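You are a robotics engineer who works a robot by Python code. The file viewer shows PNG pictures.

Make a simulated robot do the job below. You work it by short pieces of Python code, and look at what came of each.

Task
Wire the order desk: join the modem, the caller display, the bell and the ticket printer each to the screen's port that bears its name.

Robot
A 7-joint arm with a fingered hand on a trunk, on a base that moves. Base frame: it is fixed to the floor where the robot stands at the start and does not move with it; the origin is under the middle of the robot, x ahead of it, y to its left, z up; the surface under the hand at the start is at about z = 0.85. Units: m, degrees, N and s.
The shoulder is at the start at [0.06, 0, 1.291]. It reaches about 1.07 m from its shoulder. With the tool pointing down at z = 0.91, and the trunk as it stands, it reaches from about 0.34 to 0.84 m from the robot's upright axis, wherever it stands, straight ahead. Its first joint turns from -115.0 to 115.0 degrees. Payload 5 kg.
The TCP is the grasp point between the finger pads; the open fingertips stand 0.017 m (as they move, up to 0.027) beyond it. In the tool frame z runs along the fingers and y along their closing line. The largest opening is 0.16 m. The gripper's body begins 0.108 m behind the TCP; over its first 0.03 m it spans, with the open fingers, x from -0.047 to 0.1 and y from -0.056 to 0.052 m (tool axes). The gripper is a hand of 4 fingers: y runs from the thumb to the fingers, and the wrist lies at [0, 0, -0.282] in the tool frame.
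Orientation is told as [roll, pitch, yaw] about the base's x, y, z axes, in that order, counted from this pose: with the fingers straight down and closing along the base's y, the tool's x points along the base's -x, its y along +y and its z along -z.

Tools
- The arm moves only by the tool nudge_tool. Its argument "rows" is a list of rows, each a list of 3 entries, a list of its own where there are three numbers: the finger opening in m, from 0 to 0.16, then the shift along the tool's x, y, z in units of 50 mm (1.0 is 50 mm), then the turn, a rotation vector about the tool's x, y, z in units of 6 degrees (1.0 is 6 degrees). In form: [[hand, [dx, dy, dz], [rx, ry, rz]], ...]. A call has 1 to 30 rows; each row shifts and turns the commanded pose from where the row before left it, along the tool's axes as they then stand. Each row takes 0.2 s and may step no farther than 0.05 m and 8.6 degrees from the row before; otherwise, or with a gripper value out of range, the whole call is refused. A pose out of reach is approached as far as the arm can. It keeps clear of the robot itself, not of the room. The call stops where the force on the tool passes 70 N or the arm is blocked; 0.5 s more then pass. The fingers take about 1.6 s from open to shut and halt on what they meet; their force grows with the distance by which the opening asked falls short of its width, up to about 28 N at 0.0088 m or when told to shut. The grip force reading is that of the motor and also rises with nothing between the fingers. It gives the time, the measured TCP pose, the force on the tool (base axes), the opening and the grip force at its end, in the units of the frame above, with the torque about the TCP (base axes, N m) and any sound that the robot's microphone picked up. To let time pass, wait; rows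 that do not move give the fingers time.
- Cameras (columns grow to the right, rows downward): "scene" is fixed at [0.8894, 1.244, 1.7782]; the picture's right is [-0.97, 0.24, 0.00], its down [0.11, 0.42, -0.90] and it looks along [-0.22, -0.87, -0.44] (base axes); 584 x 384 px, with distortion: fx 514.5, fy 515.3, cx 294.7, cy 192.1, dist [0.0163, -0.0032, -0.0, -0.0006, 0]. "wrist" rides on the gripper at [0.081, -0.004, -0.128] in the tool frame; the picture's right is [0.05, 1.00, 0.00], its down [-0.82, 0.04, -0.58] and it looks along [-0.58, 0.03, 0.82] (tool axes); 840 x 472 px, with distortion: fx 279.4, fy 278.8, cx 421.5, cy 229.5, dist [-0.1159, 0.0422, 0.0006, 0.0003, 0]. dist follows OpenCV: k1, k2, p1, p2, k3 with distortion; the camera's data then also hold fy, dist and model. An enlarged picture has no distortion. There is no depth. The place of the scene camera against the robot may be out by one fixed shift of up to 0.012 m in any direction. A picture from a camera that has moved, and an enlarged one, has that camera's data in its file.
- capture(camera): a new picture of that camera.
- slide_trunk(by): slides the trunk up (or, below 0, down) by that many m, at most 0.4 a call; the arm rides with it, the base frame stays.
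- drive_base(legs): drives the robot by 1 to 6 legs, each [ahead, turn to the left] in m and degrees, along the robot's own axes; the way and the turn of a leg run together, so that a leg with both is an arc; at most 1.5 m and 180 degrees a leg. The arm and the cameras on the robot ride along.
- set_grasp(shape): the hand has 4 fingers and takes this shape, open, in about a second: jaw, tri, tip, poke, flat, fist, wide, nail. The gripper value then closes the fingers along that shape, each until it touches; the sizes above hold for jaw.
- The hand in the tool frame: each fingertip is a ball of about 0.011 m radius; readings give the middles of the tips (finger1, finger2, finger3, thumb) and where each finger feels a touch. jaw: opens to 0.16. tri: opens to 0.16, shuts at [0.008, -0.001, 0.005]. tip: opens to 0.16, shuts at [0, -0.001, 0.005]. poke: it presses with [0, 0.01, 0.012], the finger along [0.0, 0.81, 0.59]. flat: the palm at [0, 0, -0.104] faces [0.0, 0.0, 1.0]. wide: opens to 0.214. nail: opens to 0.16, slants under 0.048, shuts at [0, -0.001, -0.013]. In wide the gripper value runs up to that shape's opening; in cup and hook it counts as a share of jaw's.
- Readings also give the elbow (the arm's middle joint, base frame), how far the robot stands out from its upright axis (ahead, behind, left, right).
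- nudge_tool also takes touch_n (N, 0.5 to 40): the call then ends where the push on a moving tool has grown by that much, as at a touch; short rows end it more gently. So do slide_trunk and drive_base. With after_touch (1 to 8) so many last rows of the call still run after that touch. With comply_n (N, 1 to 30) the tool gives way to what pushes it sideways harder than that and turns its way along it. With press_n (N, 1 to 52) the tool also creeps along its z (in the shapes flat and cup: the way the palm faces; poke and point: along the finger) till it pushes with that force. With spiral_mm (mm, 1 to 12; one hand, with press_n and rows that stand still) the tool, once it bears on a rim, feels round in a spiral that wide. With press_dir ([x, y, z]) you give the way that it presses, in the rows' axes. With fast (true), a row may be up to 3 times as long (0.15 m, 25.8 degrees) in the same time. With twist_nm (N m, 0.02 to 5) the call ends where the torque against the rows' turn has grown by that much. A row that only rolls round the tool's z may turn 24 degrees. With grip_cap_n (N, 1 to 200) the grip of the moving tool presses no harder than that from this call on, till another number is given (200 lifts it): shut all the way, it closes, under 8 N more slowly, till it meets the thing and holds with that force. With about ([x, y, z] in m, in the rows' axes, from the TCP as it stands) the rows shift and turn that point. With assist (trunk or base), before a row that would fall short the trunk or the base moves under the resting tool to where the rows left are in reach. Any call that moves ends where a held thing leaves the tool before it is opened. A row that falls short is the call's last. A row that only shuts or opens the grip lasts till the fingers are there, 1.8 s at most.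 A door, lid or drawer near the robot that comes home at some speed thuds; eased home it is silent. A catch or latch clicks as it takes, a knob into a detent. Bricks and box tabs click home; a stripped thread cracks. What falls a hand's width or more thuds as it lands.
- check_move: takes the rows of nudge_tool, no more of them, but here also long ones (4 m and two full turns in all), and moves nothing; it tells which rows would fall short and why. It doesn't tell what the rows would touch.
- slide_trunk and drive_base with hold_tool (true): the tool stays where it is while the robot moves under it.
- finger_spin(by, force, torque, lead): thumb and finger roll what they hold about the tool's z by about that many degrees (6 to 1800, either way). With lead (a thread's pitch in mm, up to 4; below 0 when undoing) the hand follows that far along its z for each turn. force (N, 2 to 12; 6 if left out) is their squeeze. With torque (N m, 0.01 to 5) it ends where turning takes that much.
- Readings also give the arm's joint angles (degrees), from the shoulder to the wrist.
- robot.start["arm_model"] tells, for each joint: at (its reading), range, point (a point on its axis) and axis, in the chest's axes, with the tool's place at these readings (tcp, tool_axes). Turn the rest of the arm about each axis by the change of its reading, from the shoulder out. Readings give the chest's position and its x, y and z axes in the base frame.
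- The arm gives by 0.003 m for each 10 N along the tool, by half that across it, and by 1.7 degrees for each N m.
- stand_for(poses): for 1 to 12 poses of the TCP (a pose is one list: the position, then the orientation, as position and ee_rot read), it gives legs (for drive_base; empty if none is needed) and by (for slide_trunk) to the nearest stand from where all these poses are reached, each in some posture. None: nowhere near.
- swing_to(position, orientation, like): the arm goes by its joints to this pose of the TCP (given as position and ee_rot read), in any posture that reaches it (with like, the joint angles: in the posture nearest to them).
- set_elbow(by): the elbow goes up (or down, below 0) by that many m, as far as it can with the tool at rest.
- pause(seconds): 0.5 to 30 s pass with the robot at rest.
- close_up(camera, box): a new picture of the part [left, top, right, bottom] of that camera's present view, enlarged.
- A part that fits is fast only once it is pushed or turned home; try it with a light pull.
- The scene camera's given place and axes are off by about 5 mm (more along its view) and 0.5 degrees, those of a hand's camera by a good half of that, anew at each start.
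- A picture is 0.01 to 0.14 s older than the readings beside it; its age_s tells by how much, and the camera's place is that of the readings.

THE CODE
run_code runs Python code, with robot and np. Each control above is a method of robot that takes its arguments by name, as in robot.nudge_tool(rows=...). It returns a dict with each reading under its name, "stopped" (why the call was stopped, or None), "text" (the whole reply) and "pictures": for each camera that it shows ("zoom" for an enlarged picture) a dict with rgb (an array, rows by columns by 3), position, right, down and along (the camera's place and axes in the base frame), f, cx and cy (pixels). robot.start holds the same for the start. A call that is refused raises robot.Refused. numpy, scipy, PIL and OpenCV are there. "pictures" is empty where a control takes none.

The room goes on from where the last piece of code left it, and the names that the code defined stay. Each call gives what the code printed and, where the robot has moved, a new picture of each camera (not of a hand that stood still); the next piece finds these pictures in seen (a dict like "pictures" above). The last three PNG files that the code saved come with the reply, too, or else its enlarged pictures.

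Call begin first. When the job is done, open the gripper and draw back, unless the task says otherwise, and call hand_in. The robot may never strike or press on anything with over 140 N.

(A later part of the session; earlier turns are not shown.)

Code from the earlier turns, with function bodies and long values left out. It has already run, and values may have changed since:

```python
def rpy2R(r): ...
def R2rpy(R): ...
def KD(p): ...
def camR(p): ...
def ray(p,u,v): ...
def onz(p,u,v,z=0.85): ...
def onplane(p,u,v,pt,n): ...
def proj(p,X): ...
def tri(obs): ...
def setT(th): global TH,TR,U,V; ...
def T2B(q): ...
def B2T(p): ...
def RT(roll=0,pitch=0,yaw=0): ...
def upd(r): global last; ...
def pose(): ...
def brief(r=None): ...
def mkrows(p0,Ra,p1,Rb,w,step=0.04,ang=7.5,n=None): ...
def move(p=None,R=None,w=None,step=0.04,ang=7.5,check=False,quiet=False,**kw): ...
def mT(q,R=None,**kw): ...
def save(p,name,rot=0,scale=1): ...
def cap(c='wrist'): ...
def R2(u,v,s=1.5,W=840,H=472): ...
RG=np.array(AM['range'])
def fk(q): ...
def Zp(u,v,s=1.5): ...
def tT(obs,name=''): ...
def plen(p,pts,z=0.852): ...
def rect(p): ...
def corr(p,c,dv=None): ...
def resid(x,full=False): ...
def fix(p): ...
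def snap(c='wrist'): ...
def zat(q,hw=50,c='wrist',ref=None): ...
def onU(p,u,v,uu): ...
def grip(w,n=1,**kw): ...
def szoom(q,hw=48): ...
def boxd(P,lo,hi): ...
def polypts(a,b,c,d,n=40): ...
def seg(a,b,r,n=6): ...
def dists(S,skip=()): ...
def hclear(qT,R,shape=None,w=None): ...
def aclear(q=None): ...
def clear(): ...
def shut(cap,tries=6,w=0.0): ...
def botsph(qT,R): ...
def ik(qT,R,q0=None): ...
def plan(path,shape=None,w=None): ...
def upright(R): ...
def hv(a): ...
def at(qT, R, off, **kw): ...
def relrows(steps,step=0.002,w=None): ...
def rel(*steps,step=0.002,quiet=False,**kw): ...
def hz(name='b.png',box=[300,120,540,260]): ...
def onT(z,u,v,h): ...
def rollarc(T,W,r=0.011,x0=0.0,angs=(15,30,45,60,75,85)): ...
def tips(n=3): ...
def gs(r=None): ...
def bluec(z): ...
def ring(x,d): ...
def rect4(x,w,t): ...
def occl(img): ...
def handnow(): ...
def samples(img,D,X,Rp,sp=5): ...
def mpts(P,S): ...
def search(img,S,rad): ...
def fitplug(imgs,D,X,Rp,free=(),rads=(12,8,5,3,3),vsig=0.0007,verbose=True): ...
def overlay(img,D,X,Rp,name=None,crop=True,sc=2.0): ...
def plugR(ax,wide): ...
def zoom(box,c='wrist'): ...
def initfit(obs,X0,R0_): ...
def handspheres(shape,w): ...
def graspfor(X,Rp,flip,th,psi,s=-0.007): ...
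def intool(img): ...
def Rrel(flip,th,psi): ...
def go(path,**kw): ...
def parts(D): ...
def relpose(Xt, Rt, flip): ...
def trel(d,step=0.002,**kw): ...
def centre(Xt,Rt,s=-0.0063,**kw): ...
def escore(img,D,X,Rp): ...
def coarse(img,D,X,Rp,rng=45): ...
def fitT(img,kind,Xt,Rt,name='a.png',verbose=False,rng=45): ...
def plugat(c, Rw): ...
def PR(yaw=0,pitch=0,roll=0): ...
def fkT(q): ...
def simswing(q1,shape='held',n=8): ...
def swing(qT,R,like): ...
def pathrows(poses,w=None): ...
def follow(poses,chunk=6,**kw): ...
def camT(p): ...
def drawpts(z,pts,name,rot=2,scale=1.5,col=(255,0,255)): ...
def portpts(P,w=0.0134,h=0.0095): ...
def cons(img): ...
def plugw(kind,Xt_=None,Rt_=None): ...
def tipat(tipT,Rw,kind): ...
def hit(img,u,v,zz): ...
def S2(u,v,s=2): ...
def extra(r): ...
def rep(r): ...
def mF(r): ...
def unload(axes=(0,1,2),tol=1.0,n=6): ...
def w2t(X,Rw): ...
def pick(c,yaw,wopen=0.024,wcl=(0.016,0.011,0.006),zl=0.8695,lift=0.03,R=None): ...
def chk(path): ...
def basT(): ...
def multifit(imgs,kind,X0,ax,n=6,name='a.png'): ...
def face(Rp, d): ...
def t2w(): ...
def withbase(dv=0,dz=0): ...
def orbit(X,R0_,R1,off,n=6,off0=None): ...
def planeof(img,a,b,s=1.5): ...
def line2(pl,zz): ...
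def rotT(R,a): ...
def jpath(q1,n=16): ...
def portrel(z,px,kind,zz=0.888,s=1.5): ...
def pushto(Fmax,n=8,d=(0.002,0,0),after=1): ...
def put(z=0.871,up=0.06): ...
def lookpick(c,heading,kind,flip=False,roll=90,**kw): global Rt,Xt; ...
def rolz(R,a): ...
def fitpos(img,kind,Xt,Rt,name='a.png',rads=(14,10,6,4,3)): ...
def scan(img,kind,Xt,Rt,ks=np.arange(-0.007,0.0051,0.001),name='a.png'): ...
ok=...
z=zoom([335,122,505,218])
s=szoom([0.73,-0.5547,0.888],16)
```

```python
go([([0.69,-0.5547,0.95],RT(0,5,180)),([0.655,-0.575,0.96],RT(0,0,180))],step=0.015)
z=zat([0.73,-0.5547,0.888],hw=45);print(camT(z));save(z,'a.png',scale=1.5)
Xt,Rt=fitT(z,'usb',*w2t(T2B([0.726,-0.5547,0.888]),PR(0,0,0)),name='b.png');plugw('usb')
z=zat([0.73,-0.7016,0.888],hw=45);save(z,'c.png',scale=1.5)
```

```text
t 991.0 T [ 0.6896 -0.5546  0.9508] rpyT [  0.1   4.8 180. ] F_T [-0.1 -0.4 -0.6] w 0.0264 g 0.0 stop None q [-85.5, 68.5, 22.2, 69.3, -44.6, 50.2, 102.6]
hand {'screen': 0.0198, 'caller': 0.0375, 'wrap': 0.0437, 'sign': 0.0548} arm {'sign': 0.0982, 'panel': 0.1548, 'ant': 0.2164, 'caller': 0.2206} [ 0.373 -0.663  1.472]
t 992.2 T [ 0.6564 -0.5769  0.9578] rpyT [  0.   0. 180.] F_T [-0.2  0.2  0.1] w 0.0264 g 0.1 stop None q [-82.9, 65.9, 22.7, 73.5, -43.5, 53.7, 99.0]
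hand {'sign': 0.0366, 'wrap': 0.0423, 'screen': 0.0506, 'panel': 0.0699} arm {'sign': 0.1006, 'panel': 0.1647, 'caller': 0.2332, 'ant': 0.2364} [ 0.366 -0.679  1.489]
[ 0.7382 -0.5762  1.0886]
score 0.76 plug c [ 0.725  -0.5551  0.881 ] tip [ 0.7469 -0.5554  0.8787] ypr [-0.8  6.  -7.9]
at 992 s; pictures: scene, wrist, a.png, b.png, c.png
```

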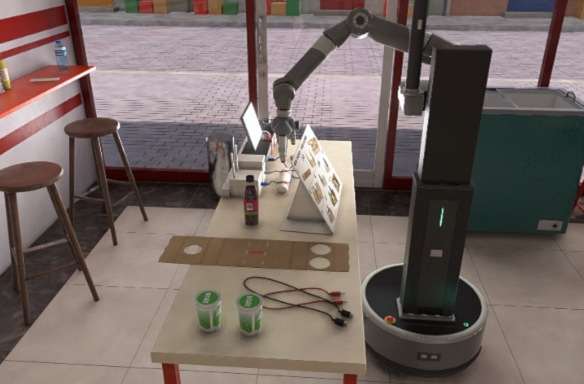

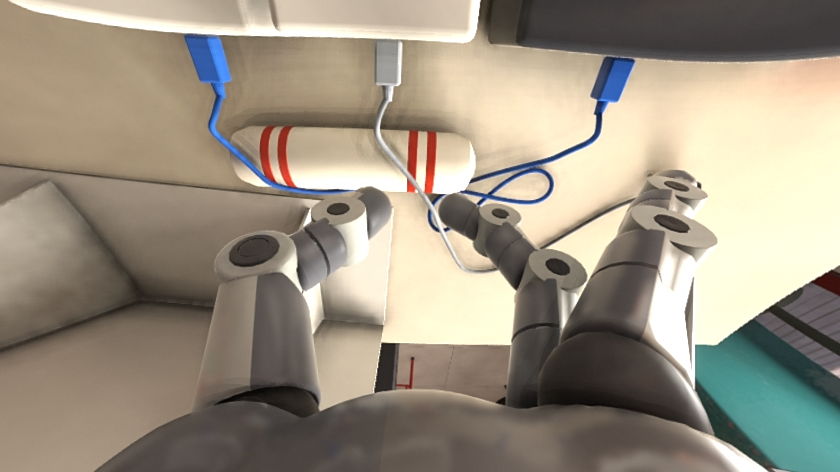

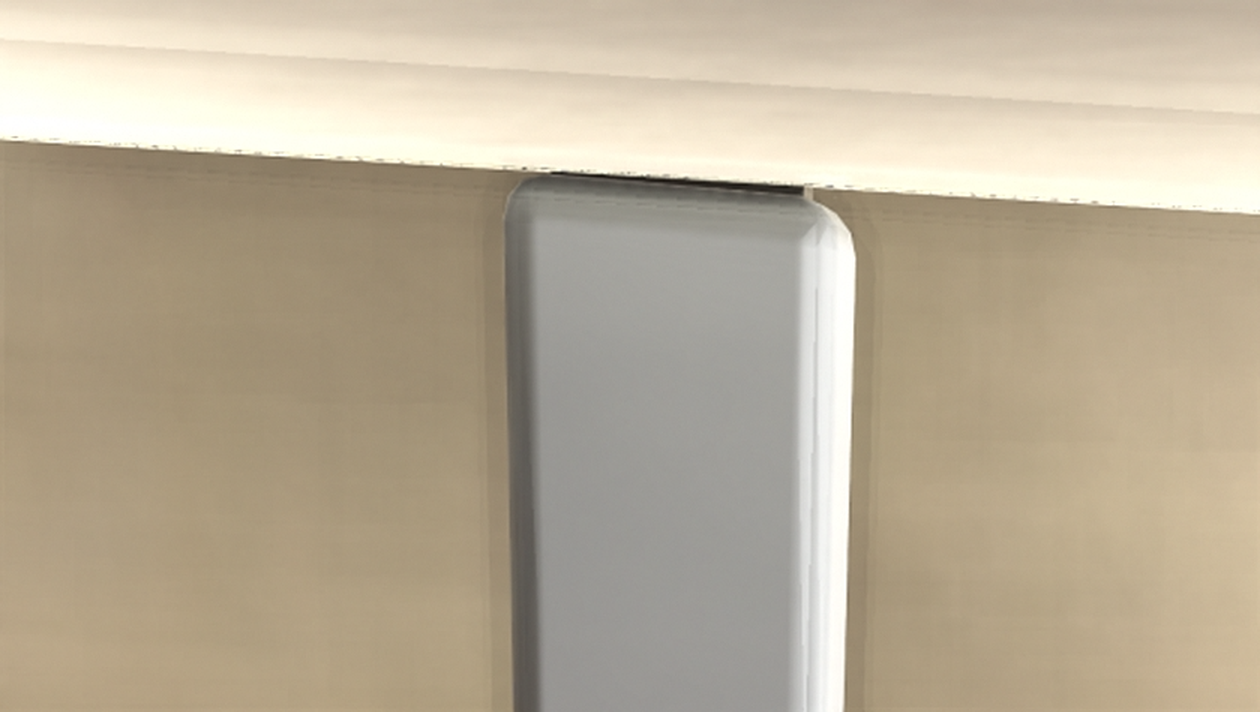

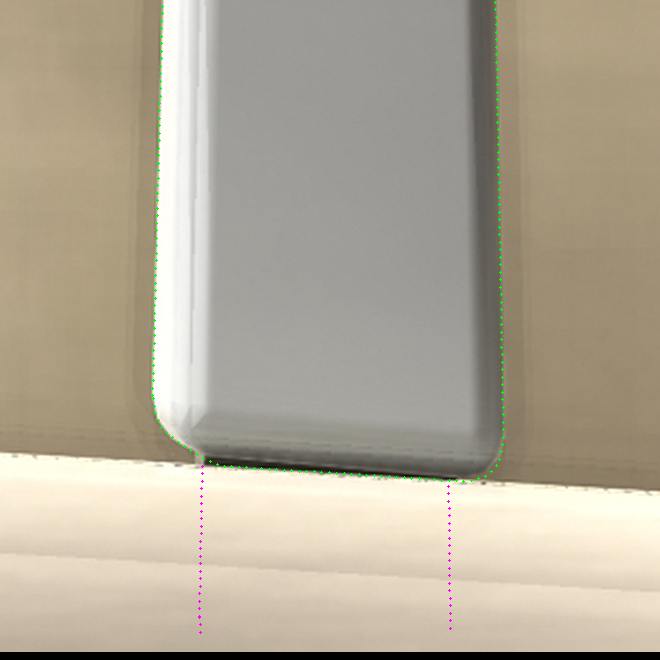

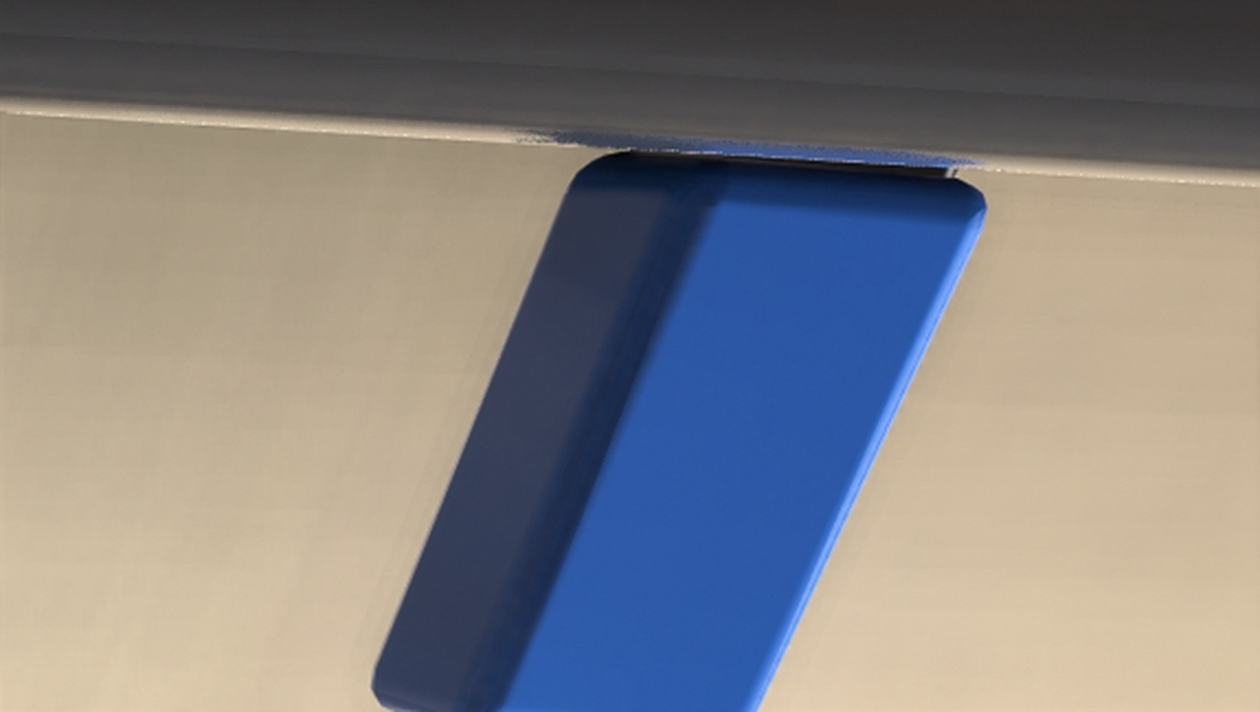

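```python
print(RG.T, basT())
plan([([0.62,-0.70,1.0],RT(0,0,180)),([0.56,-0.76,1.0],RT(0,0,180)),([0.56,-0.76,1.0],RT(0,0,135)),([0.56,-0.76,1.0],RT(0,0,90))])
plan([([0.56,-0.76,1.0],RT(0,0,180)),([0.56,-0.76,1.0],RT(0,0,225)),([0.56,-0.76,1.0],RT(0,0,270))])
go([([0.63,-0.68,1.0],RT(0,0,180)),([0.58,-0.78,1.02],RT(0,0,180))],step=0.03)
p=snap();save(p,'a.png',scale=1.5)
```

```text
[[-112.  -18. -147.    2. -164. -164. -172.]
 [ 112.  155.  147.  147.  164.  164.  172.]] (array([-0.004, -0.587]), -109.0)
[ 0.62 -0.7   1.  ] err 0.0 [-70.  57.  24.  85. -43.  51.  91.] H {'sign': 0.0993, 'screen': 0.1034, 'wrap': 0.1081, 'dome': 0.1101} A {'sign': 0.1664, 'panel': 0.2156, 'caller': 0.2982, 'screen': 0.3083}
[ 0.56 -0.76  1.  ] err 0.0 [-61.  52.  23.  97. -42.  44.  90.] H {'sign': 0.1277, 'table': 0.1305, 'dome': 0.1526, 'bell': 0.1558} A {'sign': 0.1998, 'panel': 0.2651, 'dome': 0.3257, 'screen': 0.3321}
[ 0.56 -0.76  1.  ] err 0.0 [-69.  50.  14.  97. -29.  41. 127.] H {'table': 0.1305, 'sign': 0.1455, 'wrap': 0.1644, 'screen': 0.1653} A {'sign': 0.1998, 'panel': 0.2652, 'dome': 0.3257, 'screen': 0.3321}
[ 0.56 -0.76  1.  ] err 0.0 [-76.  49.   4.  97. -15.  40. 162.] H {'table': 0.1305, 'sign': 0.1385, 'screen': 0.1548, 'panel': 0.1709} A {'sign': 0.1998, 'panel': 0.2652, 'dome': 0.3257, 'screen': 0.3321}
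[ 0.56 -0.76  1.  ] err 0.0 [-61.  52.  23.  97. -42.  44.  90.] H {'sign': 0.1277, 'table': 0.1305, 'dome': 0.1526, 'bell': 0.1558} A {'sign': 0.1998, 'panel': 0.2651, 'dome': 0.3257, 'screen': 0.3321}
[ 0.56 -0.76  1.  ] err 0.0 [-56.  54.  30.  97. -52.  47.  50.] H {'dome': 0.0944, 'screen': 0.1016, 'bell': 0.1057, 'panel': 0.1199} A {'sign': 0.1998, 'panel': 0.2651, 'dome': 0.3257, 'screen': 0.3321}
[ 0.56 -0.76  1.  ] err 0.0 [-52.  57.  36.  97. -60.  50.   8.] H {'screen': 0.0924, 'sign': 0.0951, 'dome': 0.1028, 'panel': 0.1057} A {'sign': 0.1998, 'panel': 0.2651, 'dome': 0.3257, 'screen': 0.332}
t 993.5 T [ 0.6286 -0.6798  1.0028] rpyT [  0.   0. 180.] F_T [ 0.7 -0.1 -0.7] w 0.0262 g 0.1 stop None q [-71.3, 57.9, 24.3, 83.4, -43.3, 52.5, 92.1]
hand {'sign': 0.0866, 'screen': 0.0983, 'wrap': 0.0996, 'panel': 0.1044} arm {'sign': 0.1582, 'panel': 0.2104, 'caller': 0.2919, 'screen': 0.3078} [ 0.332 -0.744  1.537]
t 994.9 T [ 0.5778 -0.7788  1.0188] rpyT [   0.     0.  -179.9] F_T [-0.   0.4 -0.1] w 0.0262 g 0.1 stop None q [-60.2, 52.2, 24.0, 92.3, -41.6, 48.4, 84.6]
hand {'dome': 0.1415, 'sign': 0.1466, 'bell': 0.1488, 'table': 0.1493} arm {'sign': 0.2275, 'panel': 0.2605, 'dome': 0.329, 'screen': 0.3412} [ 0.29  -0.797  1.571]
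at 995 s; pictures: scene, wrist, a.png
```

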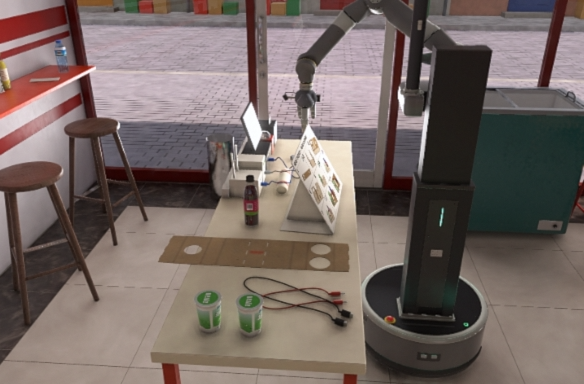

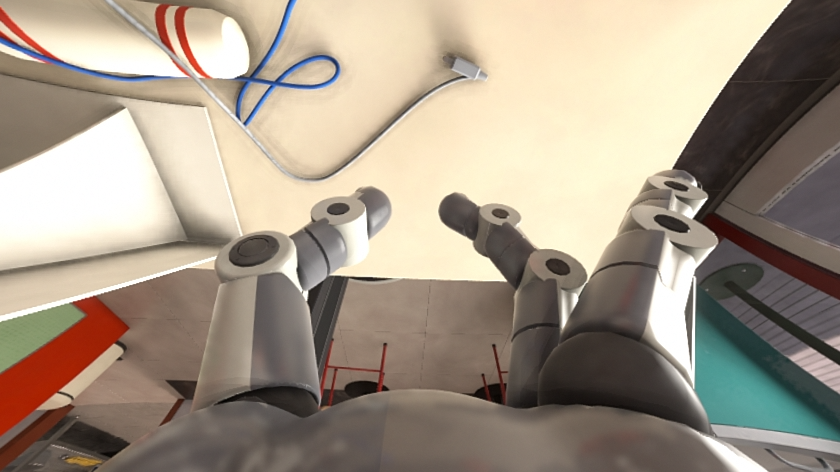

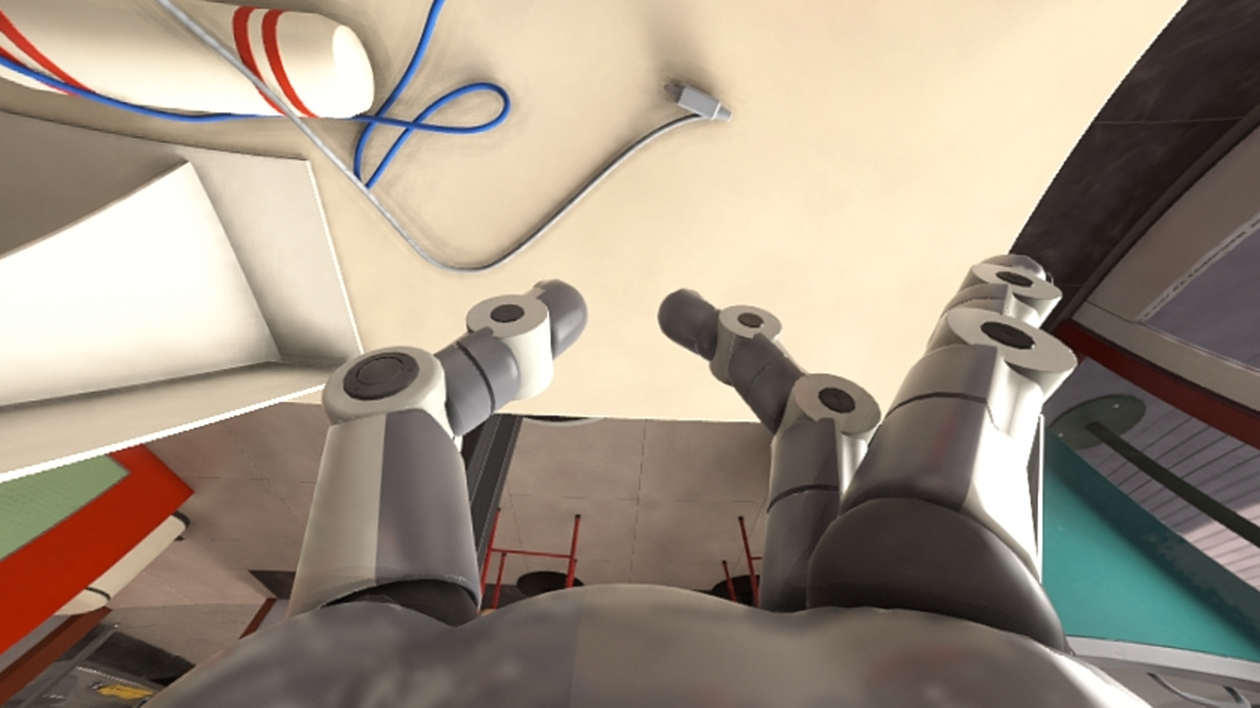

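```python
c=hit(p,465,68,0.862);print(c)
z1=zat(c,hw=45);save(z1,'a.png',scale=1.5)
s=szoom(c,24);save(s,'b.png',scale=1.5)
```

```text
[ 0.6401 -0.8206  0.862 ]
at 995 s; pictures: a.png, b.png
```

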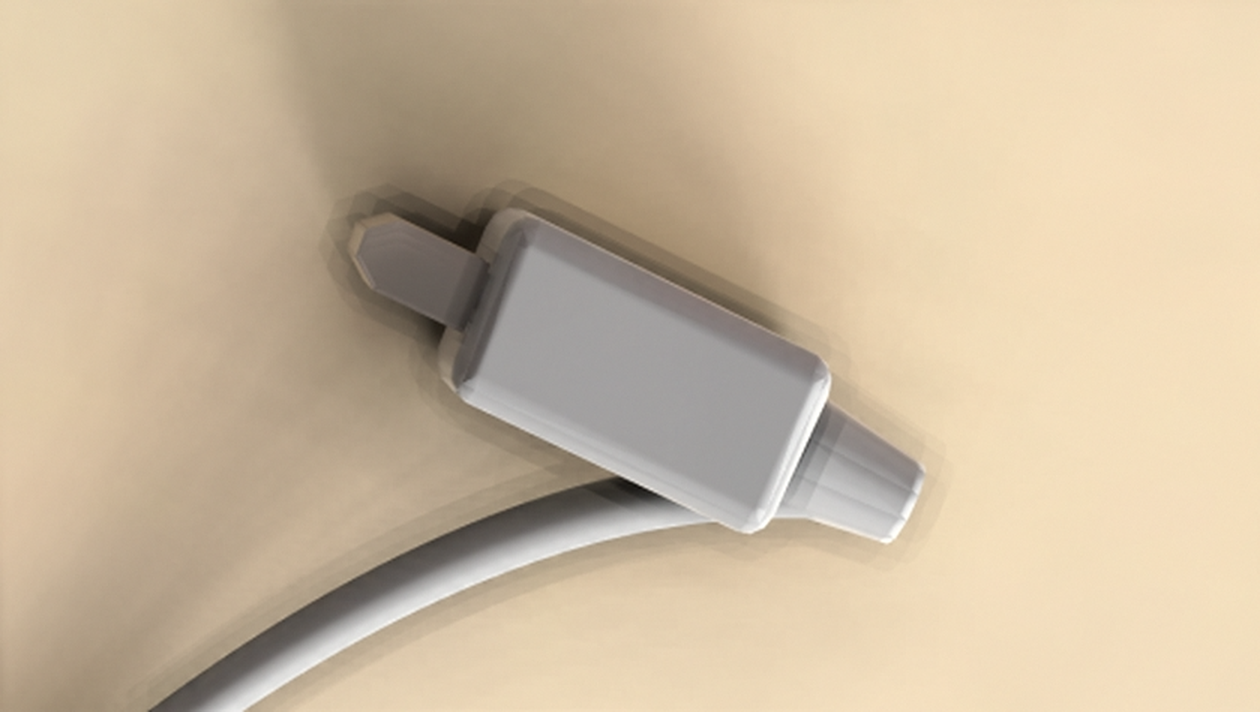

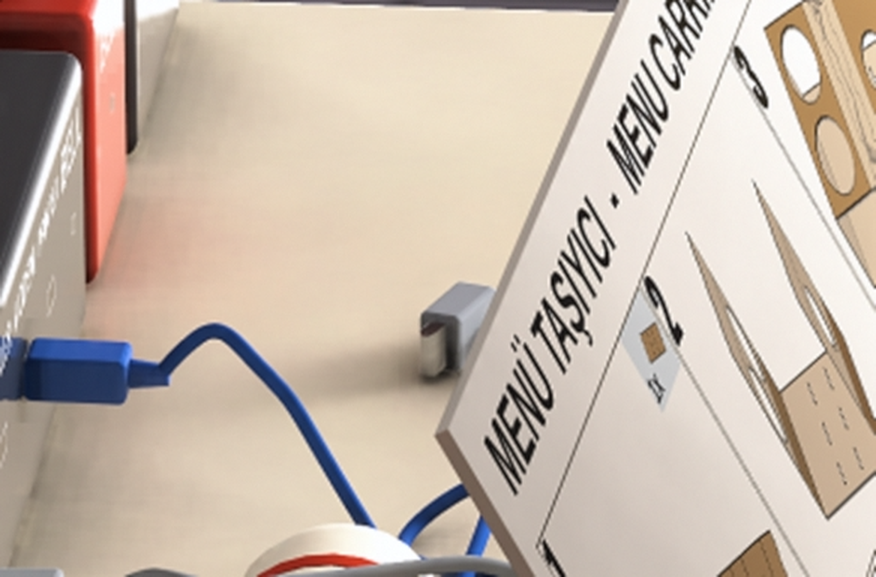

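```python
Xg,Rg=multifit([z1],'usb',T2B([0.640,-0.8206,0.860]),T2B([0.44,0.9,-0.1]),name='a.png')
with withbase(dv=0.187):
    plan([([0.58,-0.78,1.02],RT(0,0,180)),([0.58,-0.80,1.02],RT(0,0,240)),([0.58,-0.80,1.02],RT(0,0,300)),([0.60,-0.80,1.0],RT(0,0,360)),([0.62,-0.81,0.98],RT(0,0,423)),([0.64,-0.82,0.87],RT(0,0,423))])
    plan([([0.58,-0.78,1.02],RT(0,0,180)),([0.58,-0.80,1.02],RT(0,0,120)),([0.62,-0.81,0.98],RT(0,0,63)),([0.64,-0.82,0.87],RT(0,0,63))])
with withbase(dv=0.33):
    plan([([0.48,-0.72,0.92],RT(0,0,180)),([0.38,-0.68,0.89],RT(0,8,175)),([0.33,-0.665,0.86],RT(0,20,175)),([0.32,-0.66,0.82],RT(0,40,175)),([0.328,-0.66,0.785],RT(0,50,175))],w=0.012)
```

```text
0.83 [ 0.64   -0.8207  0.859 ] [ 0.32  0.95 -0.01] [ 0.   -0.01 -1.  ]
0.83 [ 0.64   -0.8207  0.859 ] [ 0.32  0.95 -0.01] [ 0.   -0.01 -1.  ]
0.73 [ 0.6399 -0.8206  0.8593] [ 0.32  0.95 -0.  ] [-0.04  0.01 -1.  ]
[ 0.58 -0.78  1.02] err 0.0 [-47.  60.  24.  75. -42.  59.  61.] H {'dome': 0.1401, 'bell': 0.1477, 'sign': 0.148, 'printer': 0.1481} A {'sign': 0.2291, 'panel': 0.2597, 'dome': 0.3291, 'screen': 0.3416}
[ 0.58 -0.8   1.02] err 0.0 [-42.  63.  32.  72. -52.  63.   2.] H {'dome': 0.0843, 'panel': 0.0952, 'screen': 0.0979, 'bell': 0.1035} A {'sign': 0.2446, 'panel': 0.2596, 'dome': 0.3253, 'screen': 0.3416}
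[ 0.58 -0.8   1.02] err 0.0 [-38.  65.  38.  72. -60.  66. -55.] H {'panel': 0.0951, 'screen': 0.0979, 'dome': 0.1152, 'bell': 0.1233} A {'sign': 0.2446, 'panel': 0.2596, 'dome': 0.3253, 'screen': 0.3415}
[ 0.6 -0.8  1. ] err 0.0 [ -39.   71.   42.   66.  -67.   70. -115.] H {'screen': 0.1201, 'sign': 0.1271, 'wrap': 0.1276, 'table': 0.1305} A {'panel': 0.2317, 'sign': 0.2351, 'dome': 0.2991, 'screen': 0.3154}
[ 0.62 -0.81  0.98] err 16.5 [ -34.   81.   58.   64.  -90.   77. -172.] H {'dome': 0.094, 'screen': 0.0985, 'bell': 0.102, 'table': 0.1105} A {'panel': 0.2139, 'sign': 0.2208, 'dome': 0.2783, 'screen': 0.2931}
[ 0.64 -0.82  0.87] err 26.7 [ -40.   92.   54.   52.  -90.   69. -172.] H {'table': 0.0005, 'bell': 0.0289, 'screen': 0.0327, 'dome': 0.0356} A {'panel': 0.1605, 'dome': 0.1809, 'sign': 0.1858, 'screen': 0.1908}
[ 0.58 -0.78  1.02] err 0.0 [-47.  60.  24.  75. -42.  59.  61.] H {'dome': 0.1401, 'bell': 0.1477, 'sign': 0.148, 'printer': 0.1481} A {'sign': 0.2291, 'panel': 0.2597, 'dome': 0.3291, 'screen': 0.3416}
[ 0.58 -0.8   1.02] err 0.0 [-53.  59.  12.  72. -29.  58. 112.] H {'table': 0.1505, 'screen': 0.1519, 'dome': 0.1635, 'bell': 0.1659} A {'sign': 0.2446, 'panel': 0.2597, 'dome': 0.3254, 'screen': 0.3416}
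[ 0.62 -0.81  0.98] err 0.0 [-61.  69.   1.  58. -18.  62. 161.] H {'dome': 0.094, 'screen': 0.0985, 'bell': 0.102, 'table': 0.1105} A {'panel': 0.2039, 'sign': 0.2366, 'dome': 0.2715, 'printer': 0.2894}
[ 0.64 -0.82  0.87] err 0.0 [-61.  87.   1.  37. -18.  65. 160.] H {'table': 0.0005, 'bell': 0.0289, 'screen': 0.0327, 'dome': 0.0356} A {'panel': 0.1393, 'dome': 0.1635, 'screen': 0.1802, 'bell': 0.1829}
[ 0.48 -0.72  0.92] err 0.0 [-36.  66.  22.  80. -44.  46.  58.] H {'table': 0.0505, 'sign': 0.0916, 'wrap': 0.1661, 'screen': 0.192} A {'sign': 0.1357, 'table': 0.2867, 'wrap': 0.3016, 'panel': 0.3068}
[ 0.38 -0.68  0.89] err 0.0 [-31.  59.  15. 106. -38.  14.  73.] H {'table': 0.02, 'sign': 0.0837, 'wrap': 0.2261, 'leg': 0.2346} A {'sign': 0.1803, 'table': 0.2543, 'wrap': 0.3475, 'caller': 0.3967}
[ 0.33  -0.665  0.86 ] err 0.0 [-24.  62.  11. 117. -33. -13.  73.] H {'table': 0.0067, 'sign': 0.1042, 'leg': 0.2438, 'wrap': 0.2785} A {'table': 0.236, 'sign': 0.2371, 'wrap': 0.4022, 'leg': 0.4408}
[ 0.32 -0.66  0.82] err 0.0 [ -7.  76.  14. 115. -42. -38.  72.] H {'table': 0.009, 'sign': 0.1094, 'leg': 0.2465, 'wrap': 0.2965} A {'table': 0.221, 'sign': 0.2699, 'leg': 0.4396, 'wrap': 0.4501}
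[ 0.328 -0.66   0.785] err 0.0 [ -1.  87.  15. 107. -51. -46.  77.] H {'table': 0.0088, 'sign': 0.1121, 'leg': 0.2447, 'wrap': 0.295} A {'table': 0.2052, 'sign': 0.2612, 'leg': 0.4299, 'wrap': 0.4589}
at 995 s; pictures: a.png
```

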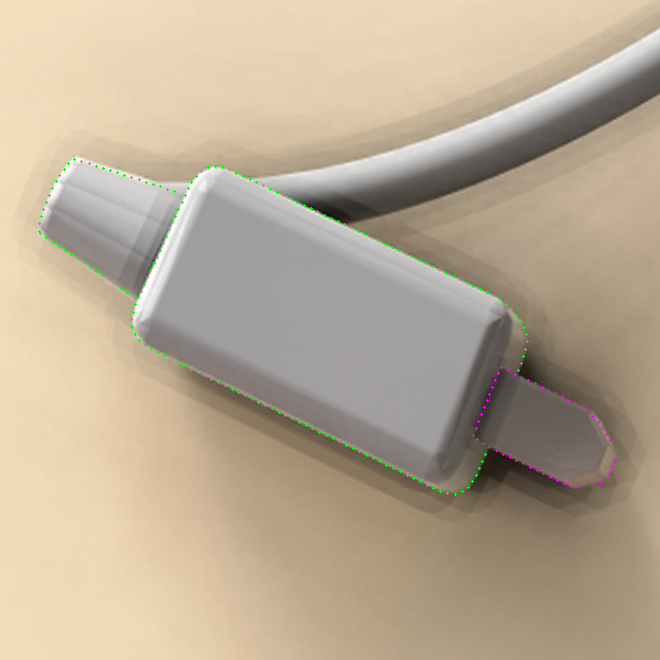

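```python
r=upd(robot.drive_base(legs=[[-0.187,0]],hold_tool=True));brief(r);print(basT());clear()
go([([0.58,-0.80,1.02],RT(0,0,125)),([0.63,-0.82,0.97],RT(0,0,71))],step=0.03)
c,h=lookpick([0.64,-0.8207],71.4,'usb');print(c,h);clear()
```

```text
t 999.0 T [ 0.5781 -0.7799  1.0191] rpyT [  0.    0.  179.9] F_T [-0.3  0.4 -0.2] w 0.0262 g 0.0 stop None q [-46.9, 59.7, 23.8, 75.9, -42.7, 58.2, 61.7]
(array([ 0.001, -0.399]), -109.0)
hand {'dome': 0.1416, 'sign': 0.1477, 'bell': 0.1489, 'printer': 0.1494} arm {'sign': 0.2283, 'panel': 0.2619, 'dome': 0.3307, 'screen': 0.3429} [ 0.266 -0.689  1.528]
t 1001.1 T [ 0.5793 -0.8016  1.0201] rpyT [ -0.1  -0.2 124.8] F_T [ 0.3 -0.1  0.5] w 0.0262 g 0.1 stop None q [-52.5, 59.4, 12.7, 72.3, -29.8, 58.3, 107.3]
hand {'table': 0.1505, 'screen': 0.1534, 'dome': 0.1652, 'bell': 0.1675} arm {'sign': 0.2474, 'panel': 0.2606, 'dome': 0.3273, 'printer': 0.3433} [ 0.284 -0.67   1.529]
t 1003.2 T [ 0.6299 -0.819   0.9709] rpyT [-0.1  0.4 71.3] F_T [ 0.3  0.2 -0.2] w 0.0262 g 0.1 stop None q [-60.2, 72.3, 1.8, 52.6, -19.9, 64.4, 152.8]
hand {'dome': 0.0786, 'screen': 0.0834, 'bell': 0.0864, 'panel': 0.0986} arm {'panel': 0.1894, 'sign': 0.2412, 'dome': 0.2577, 'printer': 0.2746} [ 0.329 -0.651  1.445]
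score 0.78 plug c [ 0.6405 -0.8177  0.8584] tip [ 0.6475 -0.7969  0.858 ] ypr [71.4  1.  90.7]
[ 0.6405 -0.8177  0.8584] 71.39361508684767
hand {'dome': 0.039, 'screen': 0.0475, 'bell': 0.0489, 'table': 0.0494} arm {'panel': 0.1556, 'dome': 0.2068, 'sign': 0.2182, 'screen': 0.2258} [ 0.337 -0.654  1.388]
at 1004 s; pictures: scene, wrist, a.png
```

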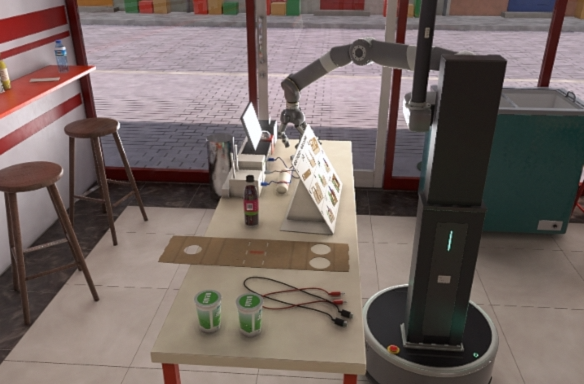

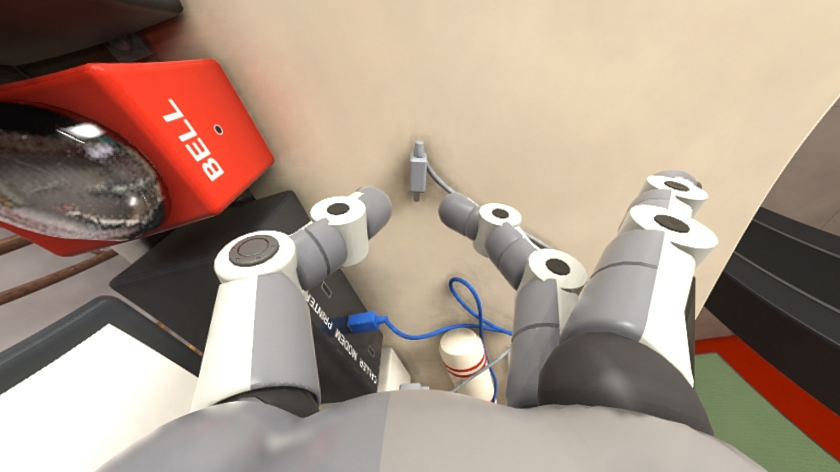

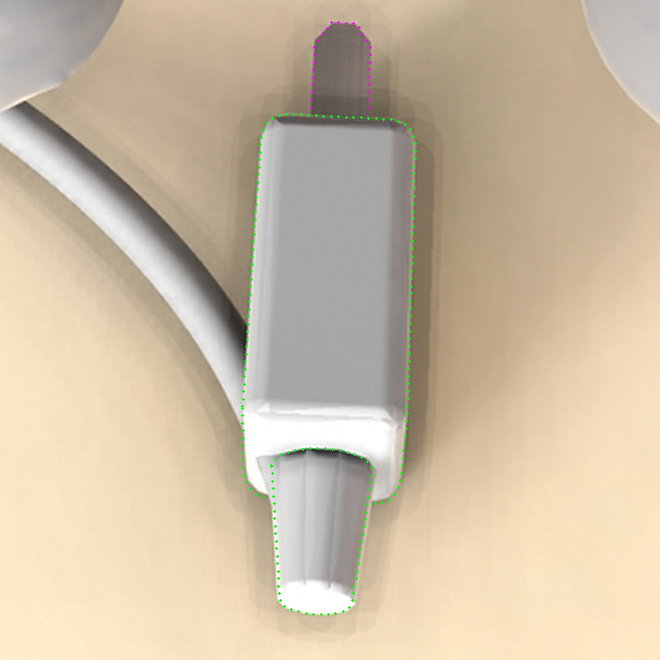

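```python
pick(c,h,lift=0.05)
z=zoom([330,150,510,252]);save(z,'a.png',rot=2,scale=1.2);clear()
```

```text
t 1007.5 T [ 0.642  -0.8181  0.8698] rpyT [-0.2  0.  71.4] F_T [ 0.6 -0.9 -0.2] w 0.0236 g 0.2 stop None q [-61.0, 87.3, 1.1, 37.4, -19.0, 64.7, 152.4]
t 1011.6 T [ 0.64   -0.8174  0.8692] rpyT [-0.2  0.  71.4] F_T [ 0.3 -0.5  0.7] w 0.0095 g 11.8 stop None q [-61.0, 87.2, 1.1, 37.7, -18.9, 64.4, 152.5]
    touch: [-, [0.0002, 0.0065, 0.0054], -, [-0.0003, -0.0062, 0.004]]
t 1014.9 T [ 0.6422 -0.8173  0.9198] rpyT [-0.1  0.1 71.3] F_T [-0.7 -0.9  0.2] w 0.0095 g 12.1 stop None q [-60.5, 79.2, 2.4, 45.2, -20.7, 65.0, 153.1]
    touch: [-, [-0.0003, 0.0063, 0.0044], -, [0.0, -0.0053, 0.0036]]
hand {'dome': 0.0441, 'table': 0.0503, 'screen': 0.0503, 'bell': 0.053} arm {'panel': 0.1558, 'dome': 0.2079, 'sign': 0.215, 'screen': 0.2259} [ 0.336 -0.652  1.391]
at 1015 s; pictures: scene, wrist, a.png
```

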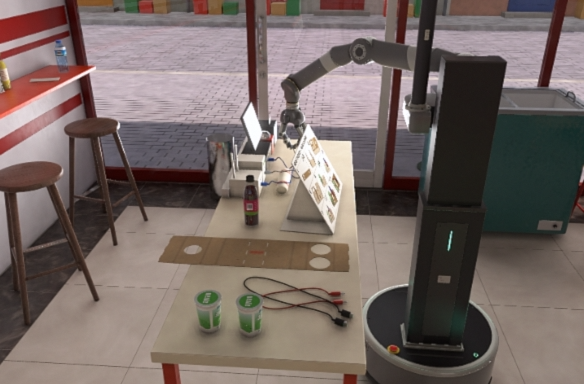

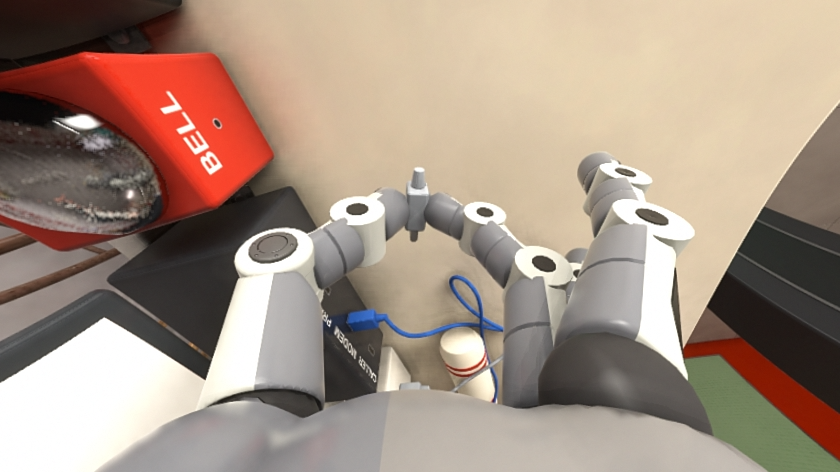

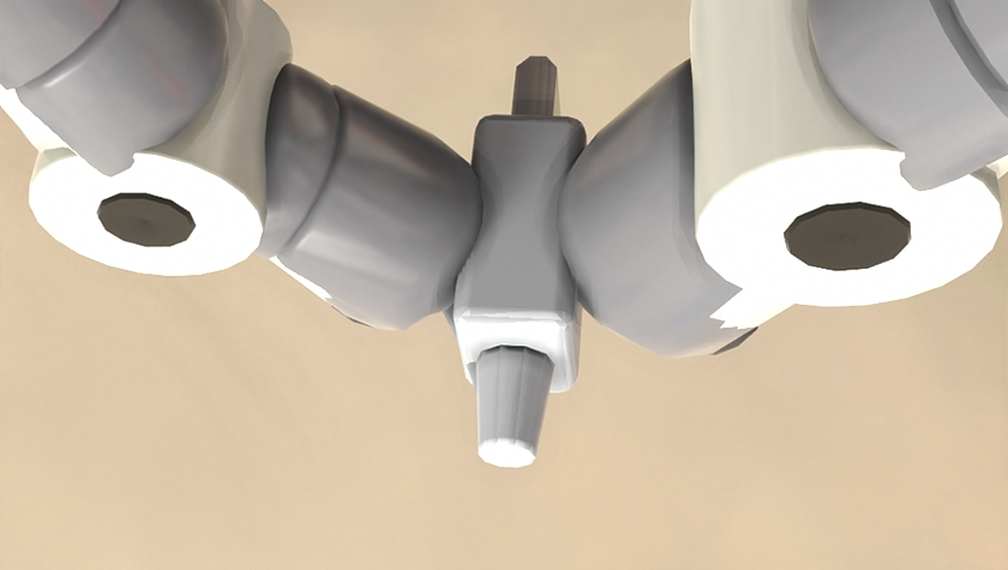

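```python
go([([0.58,-0.79,0.94],RT(0,0,110)),([0.49,-0.73,0.93],RT(0,0,172))],step=0.015,ang=5)
r=upd(robot.drive_base(legs=[[-0.14,0]],hold_tool=True));brief(r);print(basT());clear()
go([([0.40,-0.68,0.90],RT(0,6,175))],step=0.008,ang=4)
s=szoom([0.42,-0.66,0.87],70);save(s,'a.png',scale=1.5)
```

```text
t 1017.3 T [ 0.5785 -0.7917  0.9393] rpyT [  0.1   0.  110.3] F_T [-0.2  0.9 -0.7] w 0.0094 g 11.5 stop None q [-55.3, 66.2, 9.3, 71.1, -25.8, 51.0, 123.9]
    touch: [-, [-0.0001, 0.0053, 0.0047], -, [0.0001, -0.0063, 0.0049]]
hand {'table': 0.0698, 'screen': 0.1115, 'dome': 0.1361, 'bell': 0.1382} arm {'sign': 0.1929, 'panel': 0.2208, 'dome': 0.2583, 'screen': 0.2693} [ 0.305 -0.667  1.478]
t 1020.5 T [ 0.4906 -0.7284  0.9292] rpyT [ -0.2  -0.1 171.9] F_T [ 0.4 -0.1  0.7] w 0.0094 g 11.9 stop None q [-47.0, 57.9, 19.1, 96.5, -41.3, 36.2, 83.8]
    touch: [-, [-0.0002, 0.0055, 0.0052], -, [-0.0001, -0.0057, 0.004]]
hand {'table': 0.0596, 'sign': 0.1019, 'wrap': 0.1616, 'screen': 0.1893} arm {'sign': 0.1452, 'table': 0.2967, 'panel': 0.3018, 'wrap': 0.3094} [ 0.259 -0.69   1.531]
t 1024.0 T [ 0.4894 -0.7267  0.9306] rpyT [ -0.2   0.  171.7] F_T [0.9 0.3 0.4] w 0.0094 g 11.7 stop None q [-37.1, 65.6, 20.9, 78.3, -41.8, 48.3, 63.8]
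    touch: [-, [0.0002, 0.0056, 0.0052], -, [0.0002, -0.0061, 0.0039]]
(array([ 0.003, -0.258]), -109.4)
hand {'table': 0.061, 'sign': 0.1, 'wrap': 0.1622, 'screen': 0.1914} arm {'sign': 0.1431, 'table': 0.2973, 'panel': 0.3022, 'wrap': 0.3091} [ 0.23  -0.603  1.484]
t 1027.2 T [ 0.3977 -0.6796  0.8995] rpyT [  0.1   5.9 174.9] F_T [ 0.3  0.8 -0.6] w 0.0094 g 12.3 stop None q [-32.3, 58.7, 17.0, 103.3, -41.0, 20.9, 73.9]
    touch: [-, [0.0003, 0.006, 0.0047], -, [0.0001, -0.006, 0.0041]]
hand {'table': 0.0295, 'sign': 0.075, 'wrap': 0.2139, 'leg': 0.2382} arm {'sign': 0.1623, 'table': 0.2645, 'wrap': 0.3347, 'caller': 0.3765} [ 0.194 -0.608  1.527]
at 1027 s; pictures: scene, wrist, a.png
```

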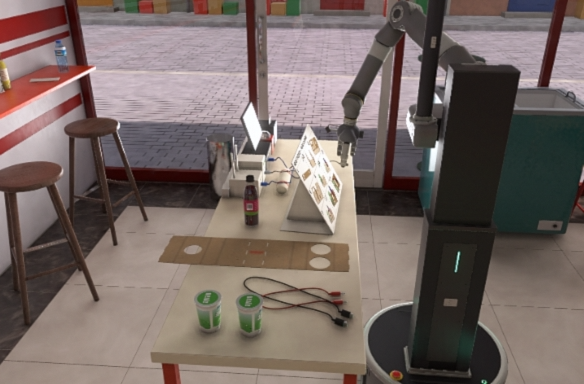

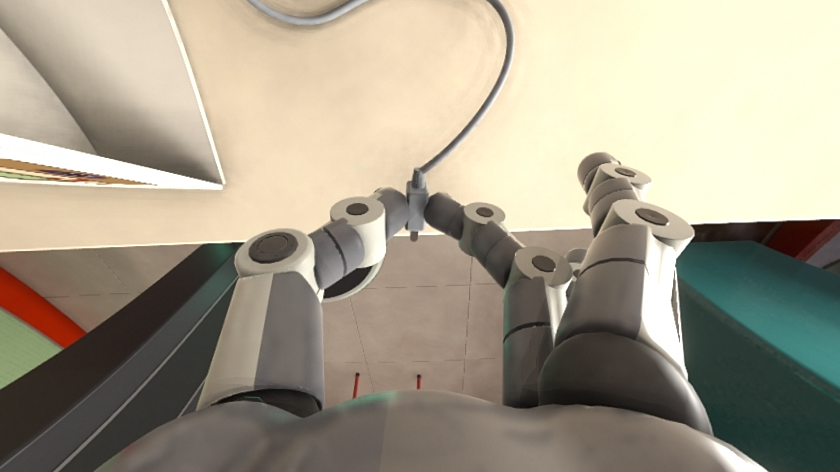

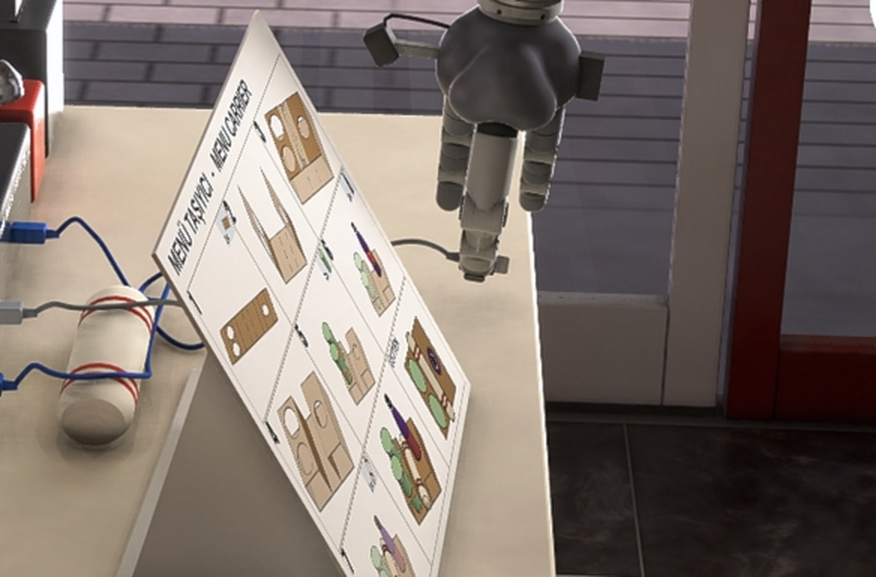

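```python
go([([0.34,-0.665,0.885],RT(0,14,175)),([0.30,-0.665,0.865],RT(0,25,175))],step=0.006,ang=4,touch_n=2.0)
s=szoom([0.50,-0.63,0.87],80);save(s,'a.png',scale=1.5)
```

```text
t 1030.1 T [ 0.341  -0.6651  0.8856] rpyT [  0.   14.2 175.1] F_T [ 0.9 -0.7  0.2] w 0.0094 g 11.7 stop None q [-27.5, 56.8, 12.4, 116.1, -38.7, -1.6, 77.4]
    touch: [-, [-0.0003, 0.0066, 0.0053], -, [0.0002, -0.0059, 0.0053]]
hand {'table': 0.0185, 'sign': 0.1055, 'leg': 0.249, 'wrap': 0.2665} arm {'sign': 0.2223, 'table': 0.2558, 'wrap': 0.3905, 'caller': 0.4513} [ 0.164 -0.619  1.537]
t 1032.6 T [ 0.3024 -0.6646  0.8655] rpyT [ -0.3  24.9 174.5] F_T [ 0.4 -0.1  1.1] w 0.0094 g 12.0 stop None q [-19.1, 61.3, 9.5, 121.1, -40.6, -22.4, 79.1]
    touch: [-, [0.0, 0.0055, 0.0045], -, [0.001, -0.0059, 0.0046]]
hand {'table': 0.0315, 'sign': 0.1268, 'leg': 0.2516, 'wrap': 0.3125} arm {'table': 0.2572, 'sign': 0.2772, 'wrap': 0.4446, 'leg': 0.4565} [ 0.12  -0.654  1.511]
at 1033 s; pictures: scene, wrist, a.png
```

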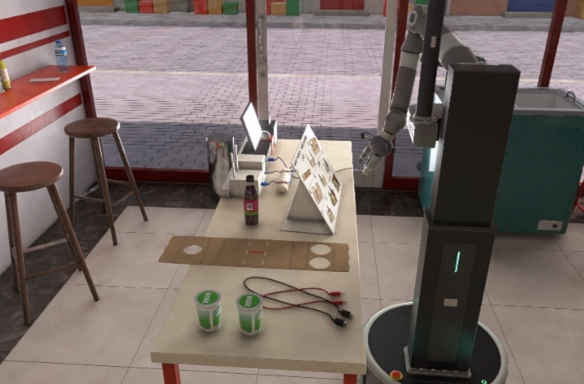

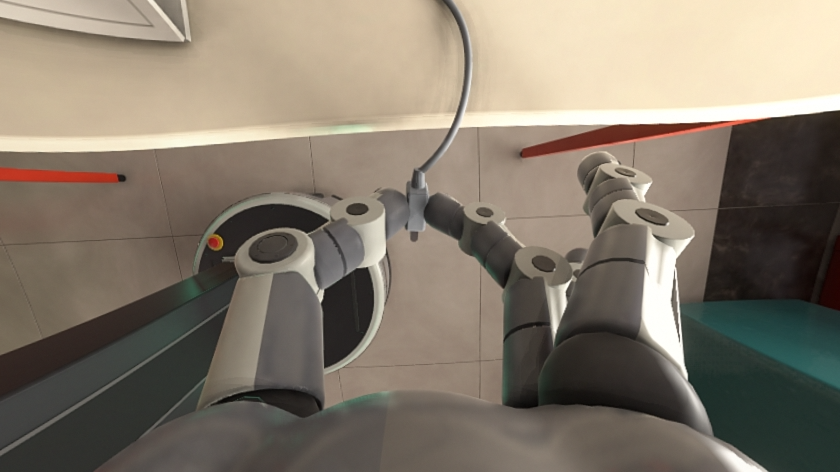

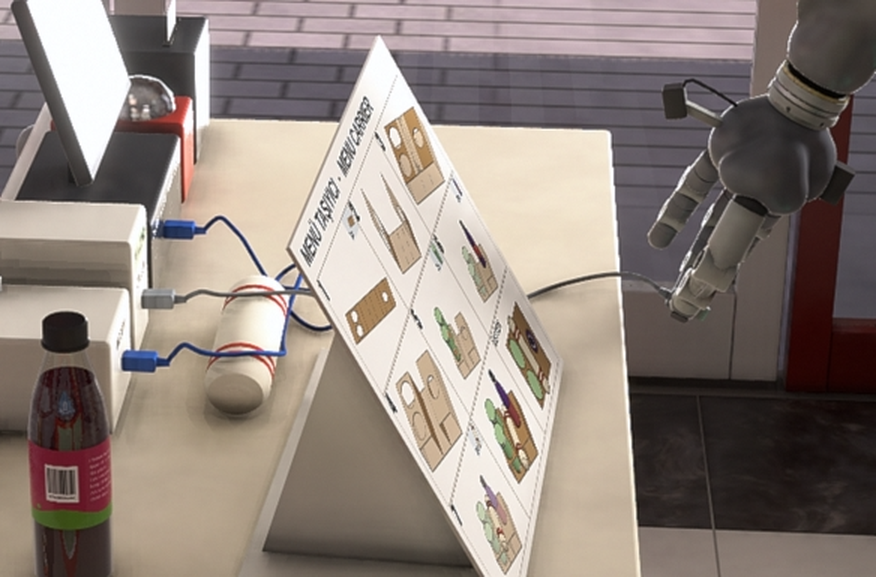

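```python
go([([0.297,-0.668,0.815],RT(0,40,175)),([0.315,-0.675,0.78],RT(0,50,175))],step=0.006,ang=4,touch_n=2.0)
s=szoom([0.50,-0.63,0.87],80);save(s,'a.png',scale=1.5)
```

```text
t 1035.1 T [ 0.2937 -0.668   0.8143] rpyT [  0.   39.9 175.4] F_T [-0.5  0.3  0. ] w 0.0094 g 11.7 stop None q [-6.9, 75.6, 10.7, 115.2, -46.8, -40.1, 77.4]
    touch: [-, [-0.0006, 0.0058, 0.0053], -, [0.0003, -0.0058, 0.0036]]
hand {'table': 0.0347, 'sign': 0.1367, 'leg': 0.2447, 'wrap': 0.3246} arm {'table': 0.2376, 'sign': 0.2915, 'leg': 0.4424, 'wrap': 0.4735} [ 0.05  -0.698  1.418]
t 1037.5 T [ 0.3192 -0.6754  0.7797] rpyT [  0.2  50.  175.4] F_T [-0.3  0.2  0.1] w 0.0094 g 12.2 stop None q [-2.4, 86.1, 12.4, 106.1, -53.9, -48.0, 81.4]
    touch: [-, [0.0003, 0.0064, 0.0051], -, [-0.0002, -0.005, 0.0036]]
hand {'table': 0.0185, 'sign': 0.1281, 'leg': 0.2315, 'wrap': 0.3075} arm {'table': 0.2115, 'sign': 0.2726, 'leg': 0.4214, 'wrap': 0.4687} [ 0.021 -0.704  1.344]
at 1038 s; pictures: scene, wrist, a.png
```

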